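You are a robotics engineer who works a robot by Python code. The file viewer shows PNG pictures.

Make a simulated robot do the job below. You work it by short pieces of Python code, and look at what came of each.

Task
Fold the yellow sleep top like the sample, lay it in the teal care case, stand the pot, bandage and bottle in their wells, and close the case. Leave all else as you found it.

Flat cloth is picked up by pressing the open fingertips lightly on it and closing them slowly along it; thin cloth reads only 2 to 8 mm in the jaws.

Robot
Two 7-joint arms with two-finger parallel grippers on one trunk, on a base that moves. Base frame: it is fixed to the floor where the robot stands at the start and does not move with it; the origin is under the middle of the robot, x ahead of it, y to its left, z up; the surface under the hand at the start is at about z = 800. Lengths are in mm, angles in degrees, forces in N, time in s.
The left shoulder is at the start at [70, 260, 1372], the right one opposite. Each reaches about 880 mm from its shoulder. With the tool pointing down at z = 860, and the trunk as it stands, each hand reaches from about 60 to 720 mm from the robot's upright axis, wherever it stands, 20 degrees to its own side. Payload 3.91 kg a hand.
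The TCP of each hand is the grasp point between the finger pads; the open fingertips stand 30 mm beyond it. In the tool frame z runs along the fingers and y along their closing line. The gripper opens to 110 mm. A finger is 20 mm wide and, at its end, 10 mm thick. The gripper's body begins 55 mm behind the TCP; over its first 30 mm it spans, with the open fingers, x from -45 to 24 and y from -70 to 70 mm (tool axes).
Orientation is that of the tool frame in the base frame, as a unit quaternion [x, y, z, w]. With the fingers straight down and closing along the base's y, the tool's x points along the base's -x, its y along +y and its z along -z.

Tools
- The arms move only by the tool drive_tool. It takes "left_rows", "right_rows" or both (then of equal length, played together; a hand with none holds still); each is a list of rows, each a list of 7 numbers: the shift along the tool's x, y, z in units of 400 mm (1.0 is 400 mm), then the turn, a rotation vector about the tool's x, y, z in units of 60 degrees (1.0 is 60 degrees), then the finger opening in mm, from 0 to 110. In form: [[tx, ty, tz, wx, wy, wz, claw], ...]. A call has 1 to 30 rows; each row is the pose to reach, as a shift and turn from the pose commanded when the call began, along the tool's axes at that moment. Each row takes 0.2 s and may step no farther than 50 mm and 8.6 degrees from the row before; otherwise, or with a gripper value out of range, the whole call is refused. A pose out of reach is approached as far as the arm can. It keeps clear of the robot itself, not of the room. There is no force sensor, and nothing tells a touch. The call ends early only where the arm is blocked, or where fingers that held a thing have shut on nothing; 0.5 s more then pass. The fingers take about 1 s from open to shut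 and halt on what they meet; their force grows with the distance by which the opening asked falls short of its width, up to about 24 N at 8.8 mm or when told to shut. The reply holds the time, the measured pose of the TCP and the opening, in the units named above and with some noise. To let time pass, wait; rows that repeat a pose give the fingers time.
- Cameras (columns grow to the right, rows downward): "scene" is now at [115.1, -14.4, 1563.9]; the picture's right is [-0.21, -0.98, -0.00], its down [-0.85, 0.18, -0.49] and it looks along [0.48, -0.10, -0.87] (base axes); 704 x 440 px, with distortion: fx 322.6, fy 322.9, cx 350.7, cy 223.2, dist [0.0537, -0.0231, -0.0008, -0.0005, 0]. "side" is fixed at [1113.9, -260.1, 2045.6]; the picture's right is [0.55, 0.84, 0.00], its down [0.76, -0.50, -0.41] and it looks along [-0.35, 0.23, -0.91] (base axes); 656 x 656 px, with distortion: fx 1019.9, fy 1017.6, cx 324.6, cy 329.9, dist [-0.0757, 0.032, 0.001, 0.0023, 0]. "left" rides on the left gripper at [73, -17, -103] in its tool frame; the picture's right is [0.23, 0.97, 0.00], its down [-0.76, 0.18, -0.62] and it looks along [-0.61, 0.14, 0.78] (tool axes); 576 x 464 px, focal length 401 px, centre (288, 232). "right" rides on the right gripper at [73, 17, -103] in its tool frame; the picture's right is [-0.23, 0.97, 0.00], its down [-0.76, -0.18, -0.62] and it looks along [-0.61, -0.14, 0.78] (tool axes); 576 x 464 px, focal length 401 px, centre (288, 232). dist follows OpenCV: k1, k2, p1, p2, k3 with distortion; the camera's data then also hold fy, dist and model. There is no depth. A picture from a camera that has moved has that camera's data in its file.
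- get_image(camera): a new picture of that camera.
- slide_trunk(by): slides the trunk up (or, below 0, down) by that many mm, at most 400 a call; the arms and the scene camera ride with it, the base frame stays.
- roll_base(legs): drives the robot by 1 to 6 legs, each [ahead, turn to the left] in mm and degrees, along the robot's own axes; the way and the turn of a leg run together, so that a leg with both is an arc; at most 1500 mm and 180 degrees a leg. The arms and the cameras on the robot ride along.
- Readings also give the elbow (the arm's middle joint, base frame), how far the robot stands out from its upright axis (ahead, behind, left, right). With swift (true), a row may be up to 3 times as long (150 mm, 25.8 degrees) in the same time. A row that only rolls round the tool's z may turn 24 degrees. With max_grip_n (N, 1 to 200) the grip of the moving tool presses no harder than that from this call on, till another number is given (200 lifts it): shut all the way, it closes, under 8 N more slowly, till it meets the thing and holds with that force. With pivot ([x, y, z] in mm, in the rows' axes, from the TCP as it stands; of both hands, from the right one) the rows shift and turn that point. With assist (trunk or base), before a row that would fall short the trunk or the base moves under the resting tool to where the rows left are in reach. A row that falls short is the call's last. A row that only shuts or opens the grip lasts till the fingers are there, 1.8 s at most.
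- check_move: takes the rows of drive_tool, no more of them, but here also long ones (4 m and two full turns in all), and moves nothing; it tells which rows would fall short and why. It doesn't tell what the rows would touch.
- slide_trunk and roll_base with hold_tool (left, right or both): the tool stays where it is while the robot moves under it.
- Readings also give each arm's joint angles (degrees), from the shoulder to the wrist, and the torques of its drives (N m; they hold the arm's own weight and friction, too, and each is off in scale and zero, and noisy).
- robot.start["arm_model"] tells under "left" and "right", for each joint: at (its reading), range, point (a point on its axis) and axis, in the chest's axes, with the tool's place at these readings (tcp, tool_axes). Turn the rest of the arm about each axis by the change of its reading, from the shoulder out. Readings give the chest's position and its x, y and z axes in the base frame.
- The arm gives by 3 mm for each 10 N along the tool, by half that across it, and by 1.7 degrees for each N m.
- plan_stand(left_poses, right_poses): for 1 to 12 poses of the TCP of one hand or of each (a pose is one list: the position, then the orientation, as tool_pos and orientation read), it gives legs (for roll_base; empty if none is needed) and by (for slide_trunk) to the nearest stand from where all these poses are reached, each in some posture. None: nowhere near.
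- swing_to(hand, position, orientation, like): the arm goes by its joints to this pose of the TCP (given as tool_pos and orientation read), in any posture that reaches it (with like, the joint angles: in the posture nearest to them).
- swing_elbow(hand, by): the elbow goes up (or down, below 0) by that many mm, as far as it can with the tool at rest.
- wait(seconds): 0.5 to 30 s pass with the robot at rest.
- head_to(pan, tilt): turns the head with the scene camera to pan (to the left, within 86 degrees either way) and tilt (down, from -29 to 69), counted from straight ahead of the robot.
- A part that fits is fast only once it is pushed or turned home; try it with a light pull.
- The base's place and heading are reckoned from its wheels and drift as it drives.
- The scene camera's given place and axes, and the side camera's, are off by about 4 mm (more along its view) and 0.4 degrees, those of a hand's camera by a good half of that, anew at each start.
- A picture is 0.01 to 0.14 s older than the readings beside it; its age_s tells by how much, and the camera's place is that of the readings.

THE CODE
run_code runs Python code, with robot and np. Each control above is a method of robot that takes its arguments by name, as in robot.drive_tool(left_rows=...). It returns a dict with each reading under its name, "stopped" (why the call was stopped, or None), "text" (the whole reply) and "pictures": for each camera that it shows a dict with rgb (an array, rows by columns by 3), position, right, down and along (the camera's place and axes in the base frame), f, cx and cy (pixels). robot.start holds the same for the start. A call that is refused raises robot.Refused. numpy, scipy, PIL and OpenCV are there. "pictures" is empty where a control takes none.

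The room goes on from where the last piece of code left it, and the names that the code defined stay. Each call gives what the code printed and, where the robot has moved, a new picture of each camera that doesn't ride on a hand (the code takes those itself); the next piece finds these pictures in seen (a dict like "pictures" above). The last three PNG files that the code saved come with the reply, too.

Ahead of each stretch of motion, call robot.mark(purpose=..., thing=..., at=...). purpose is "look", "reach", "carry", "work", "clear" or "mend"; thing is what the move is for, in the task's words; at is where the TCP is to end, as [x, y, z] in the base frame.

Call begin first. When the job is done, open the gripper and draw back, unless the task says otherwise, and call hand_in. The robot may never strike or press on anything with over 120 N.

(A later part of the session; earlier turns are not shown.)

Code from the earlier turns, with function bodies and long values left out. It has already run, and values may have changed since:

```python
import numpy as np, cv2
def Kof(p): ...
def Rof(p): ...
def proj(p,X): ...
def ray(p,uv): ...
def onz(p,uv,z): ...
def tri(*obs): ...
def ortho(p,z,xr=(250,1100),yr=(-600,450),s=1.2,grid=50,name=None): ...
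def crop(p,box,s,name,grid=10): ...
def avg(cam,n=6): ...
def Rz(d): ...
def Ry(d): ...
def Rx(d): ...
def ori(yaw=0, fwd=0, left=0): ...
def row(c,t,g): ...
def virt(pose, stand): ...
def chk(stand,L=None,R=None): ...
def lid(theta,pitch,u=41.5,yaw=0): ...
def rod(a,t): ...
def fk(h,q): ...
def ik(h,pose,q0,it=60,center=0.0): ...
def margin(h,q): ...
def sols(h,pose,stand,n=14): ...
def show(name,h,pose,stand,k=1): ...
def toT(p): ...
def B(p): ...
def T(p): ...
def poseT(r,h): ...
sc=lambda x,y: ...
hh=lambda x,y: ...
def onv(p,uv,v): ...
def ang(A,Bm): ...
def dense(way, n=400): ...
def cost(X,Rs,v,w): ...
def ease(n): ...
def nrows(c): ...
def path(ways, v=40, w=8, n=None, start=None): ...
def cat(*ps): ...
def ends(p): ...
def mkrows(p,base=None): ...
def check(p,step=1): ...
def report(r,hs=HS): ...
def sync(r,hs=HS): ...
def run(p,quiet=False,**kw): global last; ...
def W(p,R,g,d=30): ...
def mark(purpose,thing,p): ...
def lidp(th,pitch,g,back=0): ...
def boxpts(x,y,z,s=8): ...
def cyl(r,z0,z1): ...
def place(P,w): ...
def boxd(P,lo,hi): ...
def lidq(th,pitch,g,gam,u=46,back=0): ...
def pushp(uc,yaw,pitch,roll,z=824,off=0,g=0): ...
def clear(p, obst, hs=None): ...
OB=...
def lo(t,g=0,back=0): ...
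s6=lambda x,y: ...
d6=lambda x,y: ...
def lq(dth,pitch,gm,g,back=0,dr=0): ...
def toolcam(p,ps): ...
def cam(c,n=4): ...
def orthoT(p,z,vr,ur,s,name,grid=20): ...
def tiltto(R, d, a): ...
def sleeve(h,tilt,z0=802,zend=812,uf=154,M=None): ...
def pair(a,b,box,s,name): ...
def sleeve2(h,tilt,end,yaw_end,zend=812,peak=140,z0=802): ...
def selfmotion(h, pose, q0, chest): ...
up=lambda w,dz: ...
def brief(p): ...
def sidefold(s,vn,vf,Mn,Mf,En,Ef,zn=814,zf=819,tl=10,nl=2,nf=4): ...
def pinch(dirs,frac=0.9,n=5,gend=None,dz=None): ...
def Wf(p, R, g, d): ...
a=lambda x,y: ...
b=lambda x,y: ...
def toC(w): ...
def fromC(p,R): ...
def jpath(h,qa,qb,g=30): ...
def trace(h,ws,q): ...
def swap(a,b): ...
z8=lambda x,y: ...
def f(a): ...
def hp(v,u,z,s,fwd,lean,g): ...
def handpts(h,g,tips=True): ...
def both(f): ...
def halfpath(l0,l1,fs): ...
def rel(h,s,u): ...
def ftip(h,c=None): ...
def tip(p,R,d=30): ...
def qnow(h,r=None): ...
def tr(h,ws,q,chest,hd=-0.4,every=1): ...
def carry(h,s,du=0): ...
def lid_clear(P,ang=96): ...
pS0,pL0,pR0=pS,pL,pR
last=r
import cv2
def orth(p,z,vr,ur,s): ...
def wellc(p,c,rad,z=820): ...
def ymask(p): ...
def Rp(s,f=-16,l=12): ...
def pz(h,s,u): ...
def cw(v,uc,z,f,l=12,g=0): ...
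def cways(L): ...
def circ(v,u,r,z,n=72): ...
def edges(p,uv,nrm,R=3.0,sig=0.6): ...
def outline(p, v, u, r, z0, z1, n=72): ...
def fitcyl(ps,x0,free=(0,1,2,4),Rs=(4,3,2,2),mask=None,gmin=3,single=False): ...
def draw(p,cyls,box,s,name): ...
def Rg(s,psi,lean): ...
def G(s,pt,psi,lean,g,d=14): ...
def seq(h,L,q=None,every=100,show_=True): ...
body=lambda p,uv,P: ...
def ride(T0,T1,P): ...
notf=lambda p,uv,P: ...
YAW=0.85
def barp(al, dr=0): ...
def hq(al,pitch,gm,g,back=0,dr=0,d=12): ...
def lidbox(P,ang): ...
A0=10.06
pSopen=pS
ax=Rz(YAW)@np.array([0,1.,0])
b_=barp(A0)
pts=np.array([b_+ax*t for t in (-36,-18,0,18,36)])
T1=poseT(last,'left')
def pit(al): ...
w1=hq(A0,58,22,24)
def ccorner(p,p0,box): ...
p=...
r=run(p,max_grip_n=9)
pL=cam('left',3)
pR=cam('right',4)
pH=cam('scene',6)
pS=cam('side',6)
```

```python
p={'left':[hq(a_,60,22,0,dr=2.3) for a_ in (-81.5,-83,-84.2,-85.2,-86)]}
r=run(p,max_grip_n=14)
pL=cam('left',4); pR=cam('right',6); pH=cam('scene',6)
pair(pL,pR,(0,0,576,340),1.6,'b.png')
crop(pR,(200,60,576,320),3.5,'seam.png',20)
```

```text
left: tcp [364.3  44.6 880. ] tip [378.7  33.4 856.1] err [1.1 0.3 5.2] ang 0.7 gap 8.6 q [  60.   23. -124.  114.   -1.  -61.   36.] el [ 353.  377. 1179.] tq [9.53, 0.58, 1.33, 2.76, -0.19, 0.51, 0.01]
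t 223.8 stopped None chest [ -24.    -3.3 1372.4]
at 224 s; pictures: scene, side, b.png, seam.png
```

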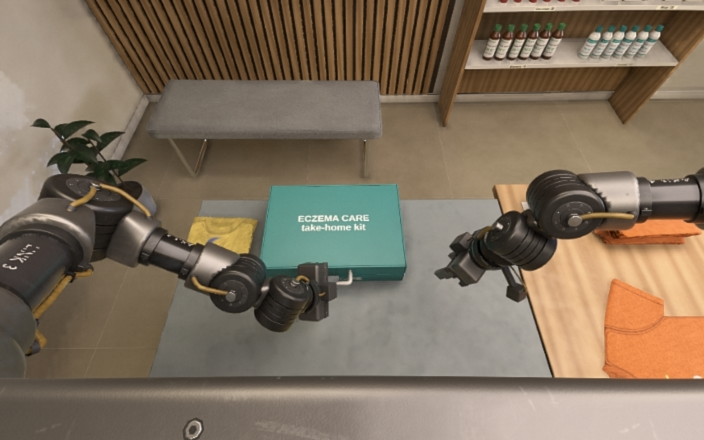

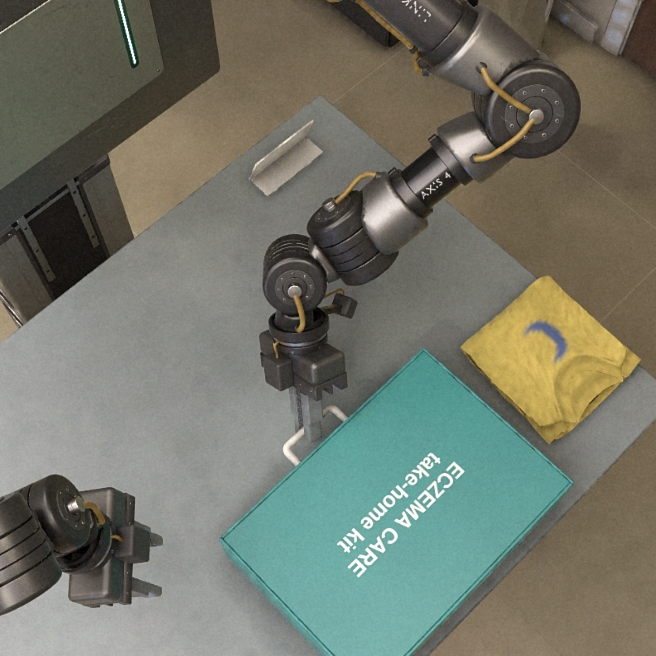

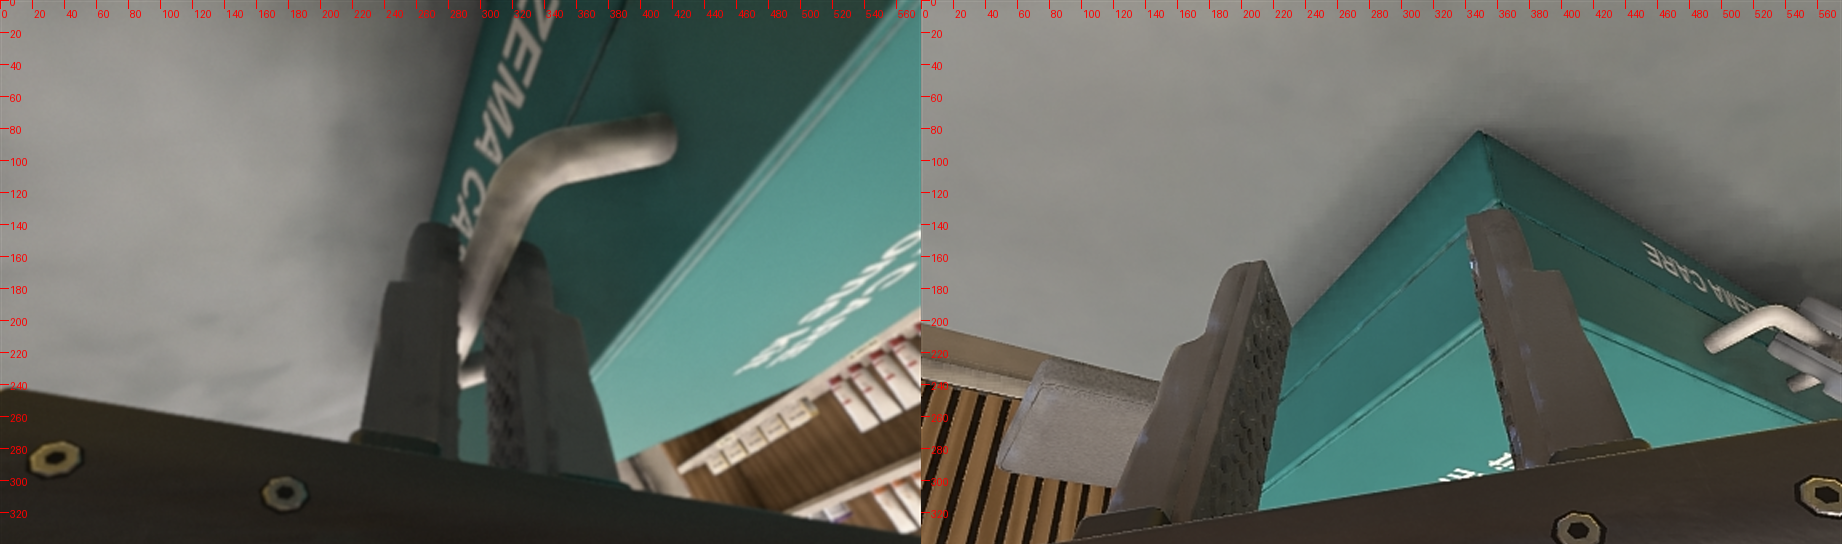

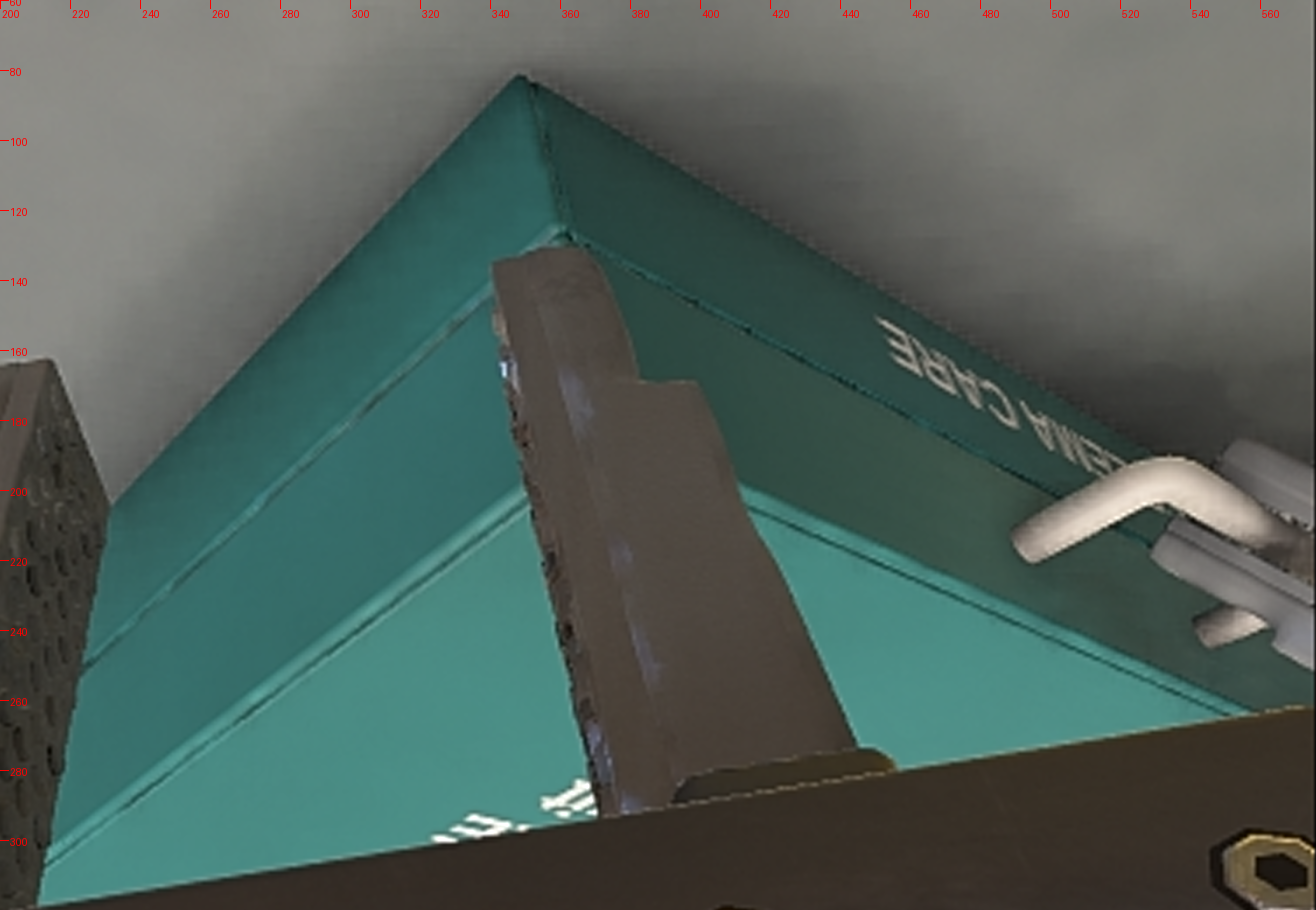

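```python
pRc,pLc=pR,pL
p={'left':[hq(a_,60,22,0,dr=2.0) for a_ in (-85.2,-84.5,-83.9)]}
mark('work','teal care case',p['left'][-1][0])
r=run(p,max_grip_n=14)
pL=cam('left',4); pR=cam('right',6)
pair(pRc,pR,(290,60,490,220),4.5,'seam2.png')
pair(pLc,pL,(240,0,440,160),4.5,'seam3.png')
```

```text
left: tcp [365.3  44.7 883.9] tip [379.4  33.6 859.9] err [ 0.8  0.3 -1. ] ang 0.3 gap 8.6 q [  60.   23. -122.  114.   -4.  -61.   38.] el [ 353.  379. 1181.] tq [14.83, -0.59, 6.31, 4.73, 1.3, 0.04, -0.04]
t 224.7 stopped None chest [ -22.4   -3.6 1372.1]
at 225 s; pictures: scene, side, seam2.png, seam3.png
```

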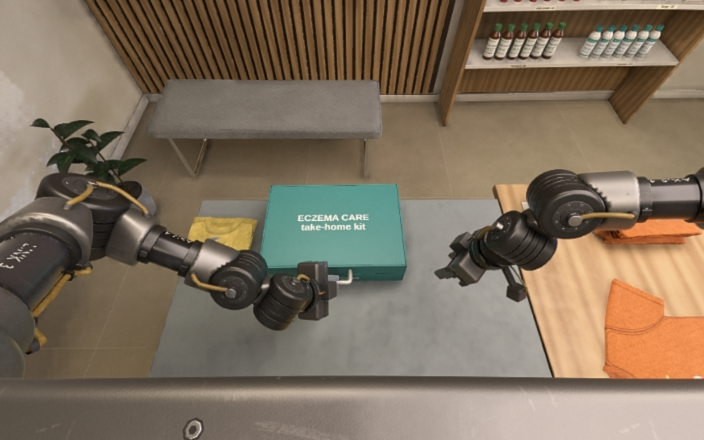

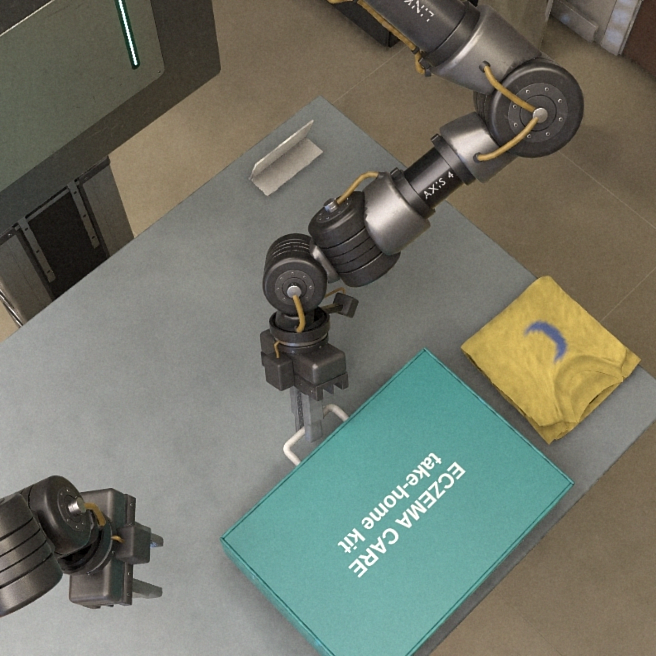

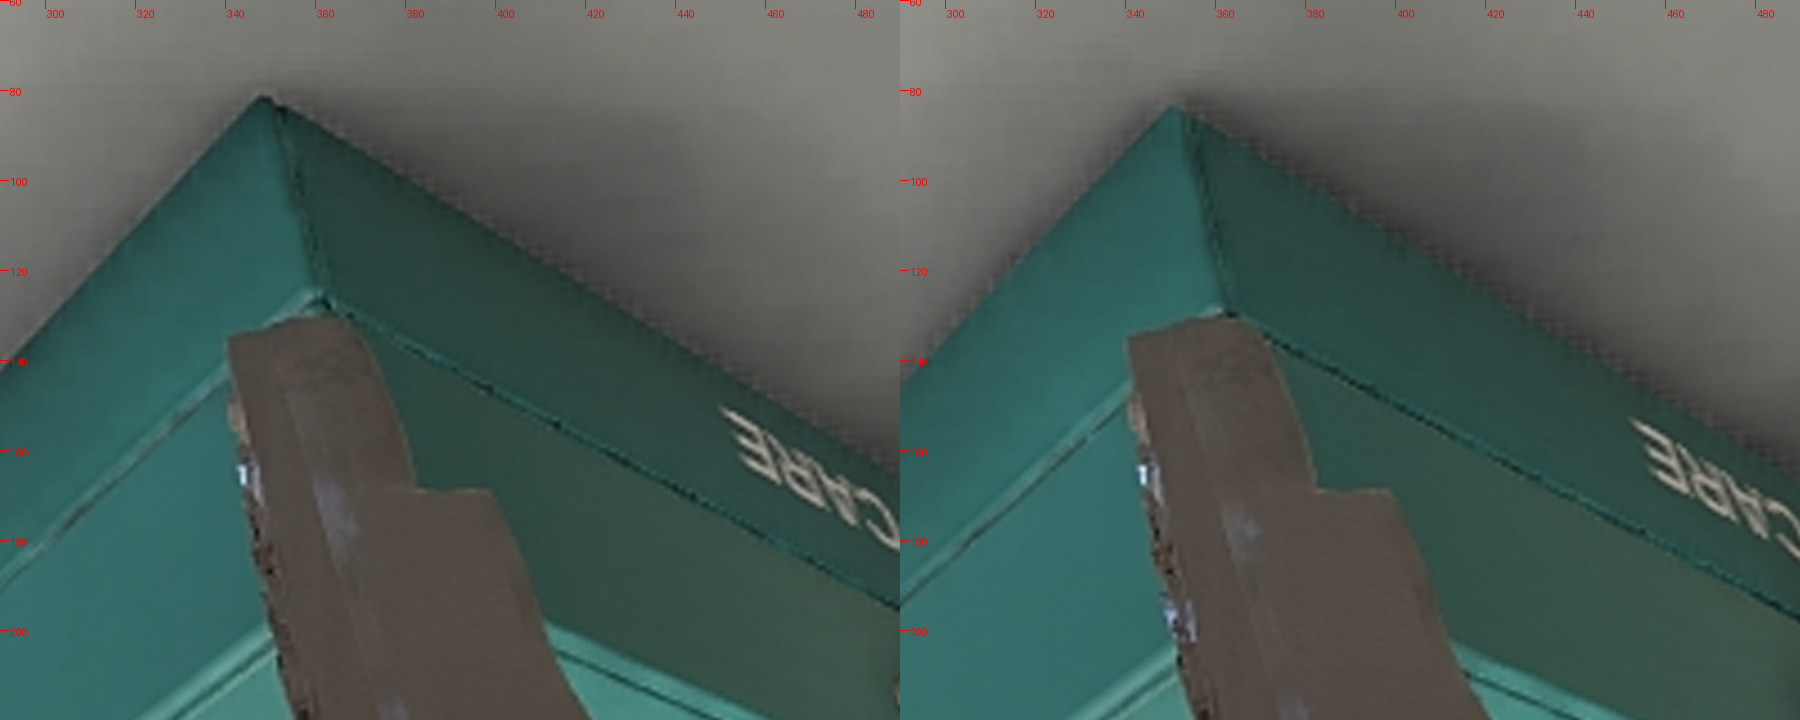

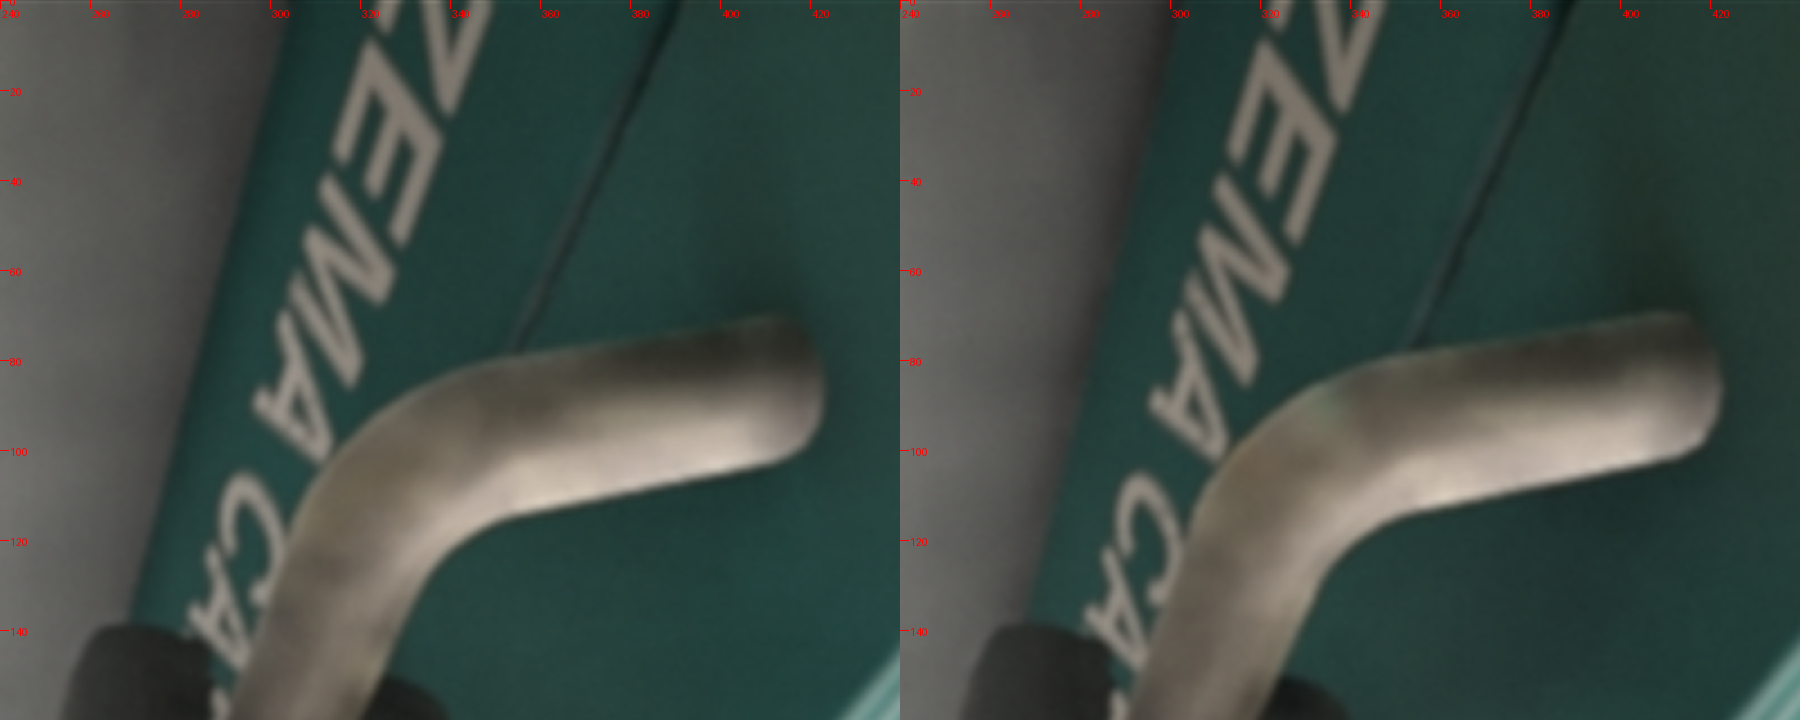

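```python
w=hq(-85.3,60,22,0,dr=2.2)
r=run({'left':[hq(-84.7,60,22,0,dr=2.1),w]},max_grip_n=14)
s0=(w[0],w[1],20)
pl=path({'left':[hq(-85.3,60,22,20,26,dr=2.2),hp(320,95,945,1,22,19,40),hp(285,140,975,1,15,17,60)]},v=26,w=5,start={'left':s0})['left']
pr=path({'right':[G(-1,(300,-235,985),38,19,60)]},n=len(pl))['right']
p={'left':pl,'right':pr}; brief(p); clear(p,{'case':((401,-133,800),(648,212,884))})
mark('clear','teal care case',pl[-1][0])
r=run({'left':[s0]},quiet=True); print(r['left_finger_gap'])
r=run(p)
pL=cam('left',4); pR=cam('right',4); pH=cam('scene',6); pS=cam('side',6)
pair(pL,pR,(0,0,576,340),1.6,'end1.png')
crop(pH,(160,170,430,300),5,'end2.png',20)
print('sample shift',ccorner(pS,pSopen,(525,315,575,365)) , 'sign',ccorner(pS,pS0,(250,160,290,200)))
```

```text
left: tcp [364.3  44.6 880.1] tip [378.6  33.5 856.2] err [0.7 0.3 1.9] ang 0.5 gap 8.6 q [  60.   23. -123.  114.   -2.  -61.   37.] el [ 352.  379. 1178.] tq [12.51, -0.57, 4.1, 4.18, 0.77, 0.17, -0.03]
t 225.4 stopped None chest [ -22.8   -3.4 1372.4]
{'hands': (204.0, 0), 'l-case': (11.4, 0)}
19.8
!!! time: 229.0
left_tool_pos: [657.8, 27.7, 993.8]
left_orientation: [0.605, 0.767, 0.015, 0.212]
left_finger_gap: 57.2
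left_joint angles: [94.1, 10.8, -146.5, 144.3, -29.7, -61.2, 105.4]
left_joint torques: [13.97, -0.69, 2.46, 2.6, 0.26, -0.35, 0.06]
left_elbow: [761.0, 223.0, 1369.0]
left hand out of reach, approached as far as the arm can: row 8 (row 8: joint 3, 4 at its end (1 is at the shoulder); short by 11.0 mm and 1.0 degrees)
right_tool_pos: [739.2, -335.0, 998.0]
right_orientation: [-0.51, 0.844, 0.085, 0.142]
right_finger_gap: 60.3
right_joint angles: [77.1, 50.2, -110.0, 143.4, -58.9, -39.8, 118.6]
right_joint torques: [15.19, 1.44, 4.57, 3.03, 0.62, -0.08, -0.16]
right_elbow: [792.0, -631.0, 1299.0]
left joints allow a turn about the tool's z of: [280.0, -70.0]
right joints allow a turn about the tool's z of: [60.0, -290.0]
trunk travel left (down, up): [-882.0, 58.0]
robot x, y, heading: [378.8, -163.5, 10.2]
stands out: [520.0, 280.0, 390.0, 610.0]
chest position: [377.8, -164.8, 1368.1]
chest axes: [[0.9842, 0.1773, -0.0003], [-0.1773, 0.9842, -0.0002], [0.0002, 0.0003, 1.0]]
head pan, tilt: [0.1, 57.9]
left: tcp [288.2 133.8 993.8] tip [297.  125.  966.5] err [ 10.9 -14.7  -8.9] ang 2.3 gap 57.2 q [  94.   11. -146.  144.  -30.  -61.  105.] el [ 426.  307. 1369.] tq [13.97, -0.69, 2.46, 2.6, 0.26, -0.35, 0.06]
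right: tcp [ 300.8 -237.7  998. ] tip [ 306.9 -230.   969.6] err [ 4.   1.4 -2.1] ang 0.4 gap 60.3 q [  77.   50. -110.  143.  -59.  -40.  119.] el [ 298. -538. 1299.] tq [15.19, 1.44, 4.57, 3.03, 0.62, -0.08, -0.16]
t 229.0 stopped None chest [ -22.7   -3.3 1368.1]
Traceback (most recent call last):
  File "code134", line 10, in <module>
    r=run(p)
RuntimeError: stopped
at 229 s; pictures: scene, side
```

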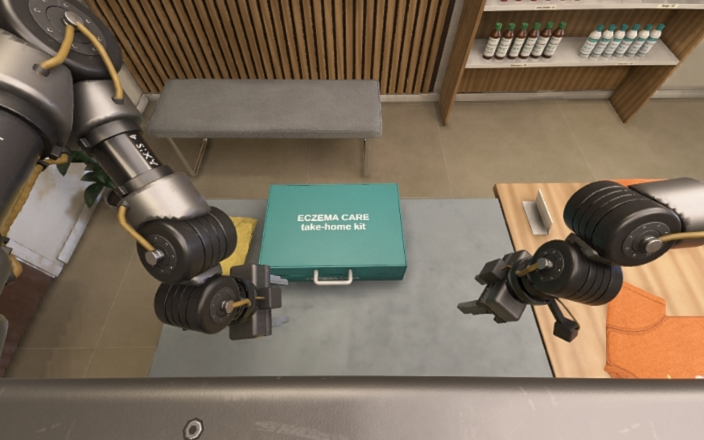

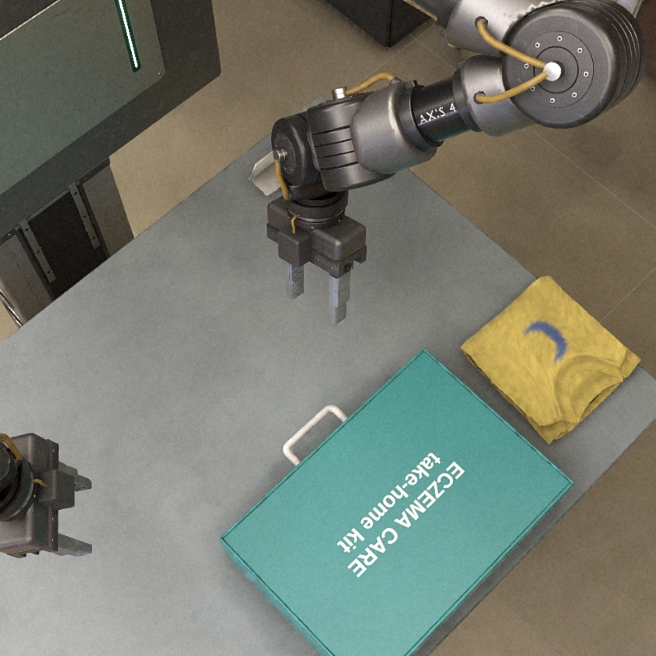

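```python
pL=cam('left',4); pR=cam('right',4); pH=cam('scene',6); pS=cam('side',6)
pair(pL,pR,(0,0,576,340),1.6,'end1.png')
crop(pH,(200,170,430,300),5,'end2.png',20)
print('sample shift px',ccorner(pS,pS0,(525,315,575,365)),'sign corner',ccorner(pS,pS0,(246,168,272,200)))
print('lid corners',onz(pS,(222,539),883).round(),onz(pS,(424,350),883).round(),onz(pS,(573,482),883).round())
```

```text
sample shift px (np.int64(0), np.int64(0), 1.0) sign corner (np.int64(0), np.int64(0), 0.9)
lid corners [ 409. -131.  883.] [405. 208. 883.] [644. 212. 883.]
at 229 s; pictures: end1.png, end2.png
```

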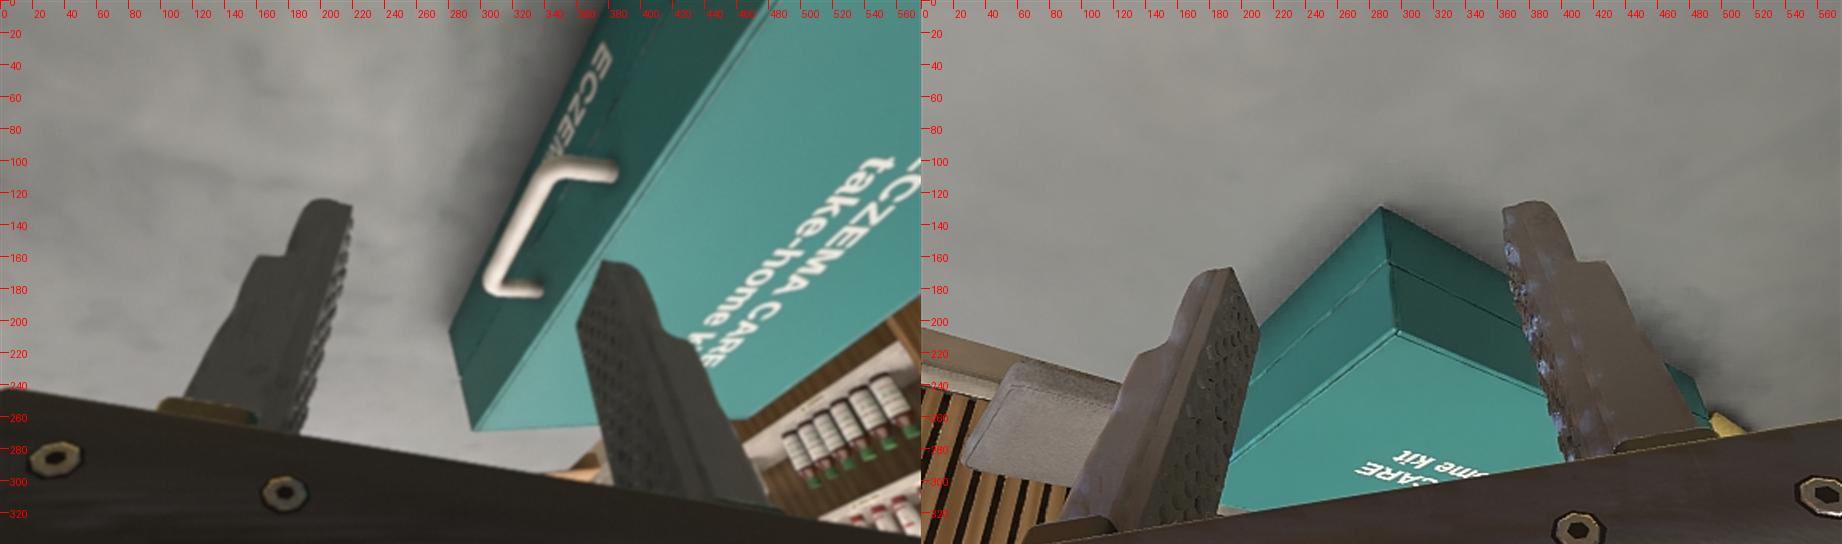

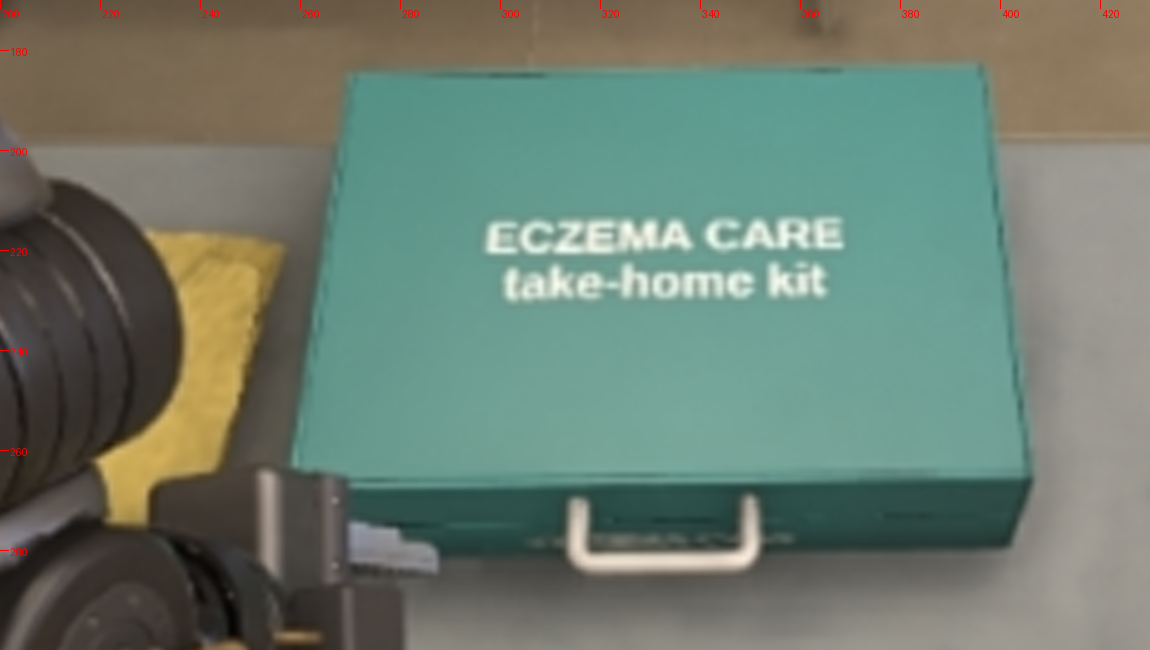

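Request:
hand_in()

```text
Handed in.
```

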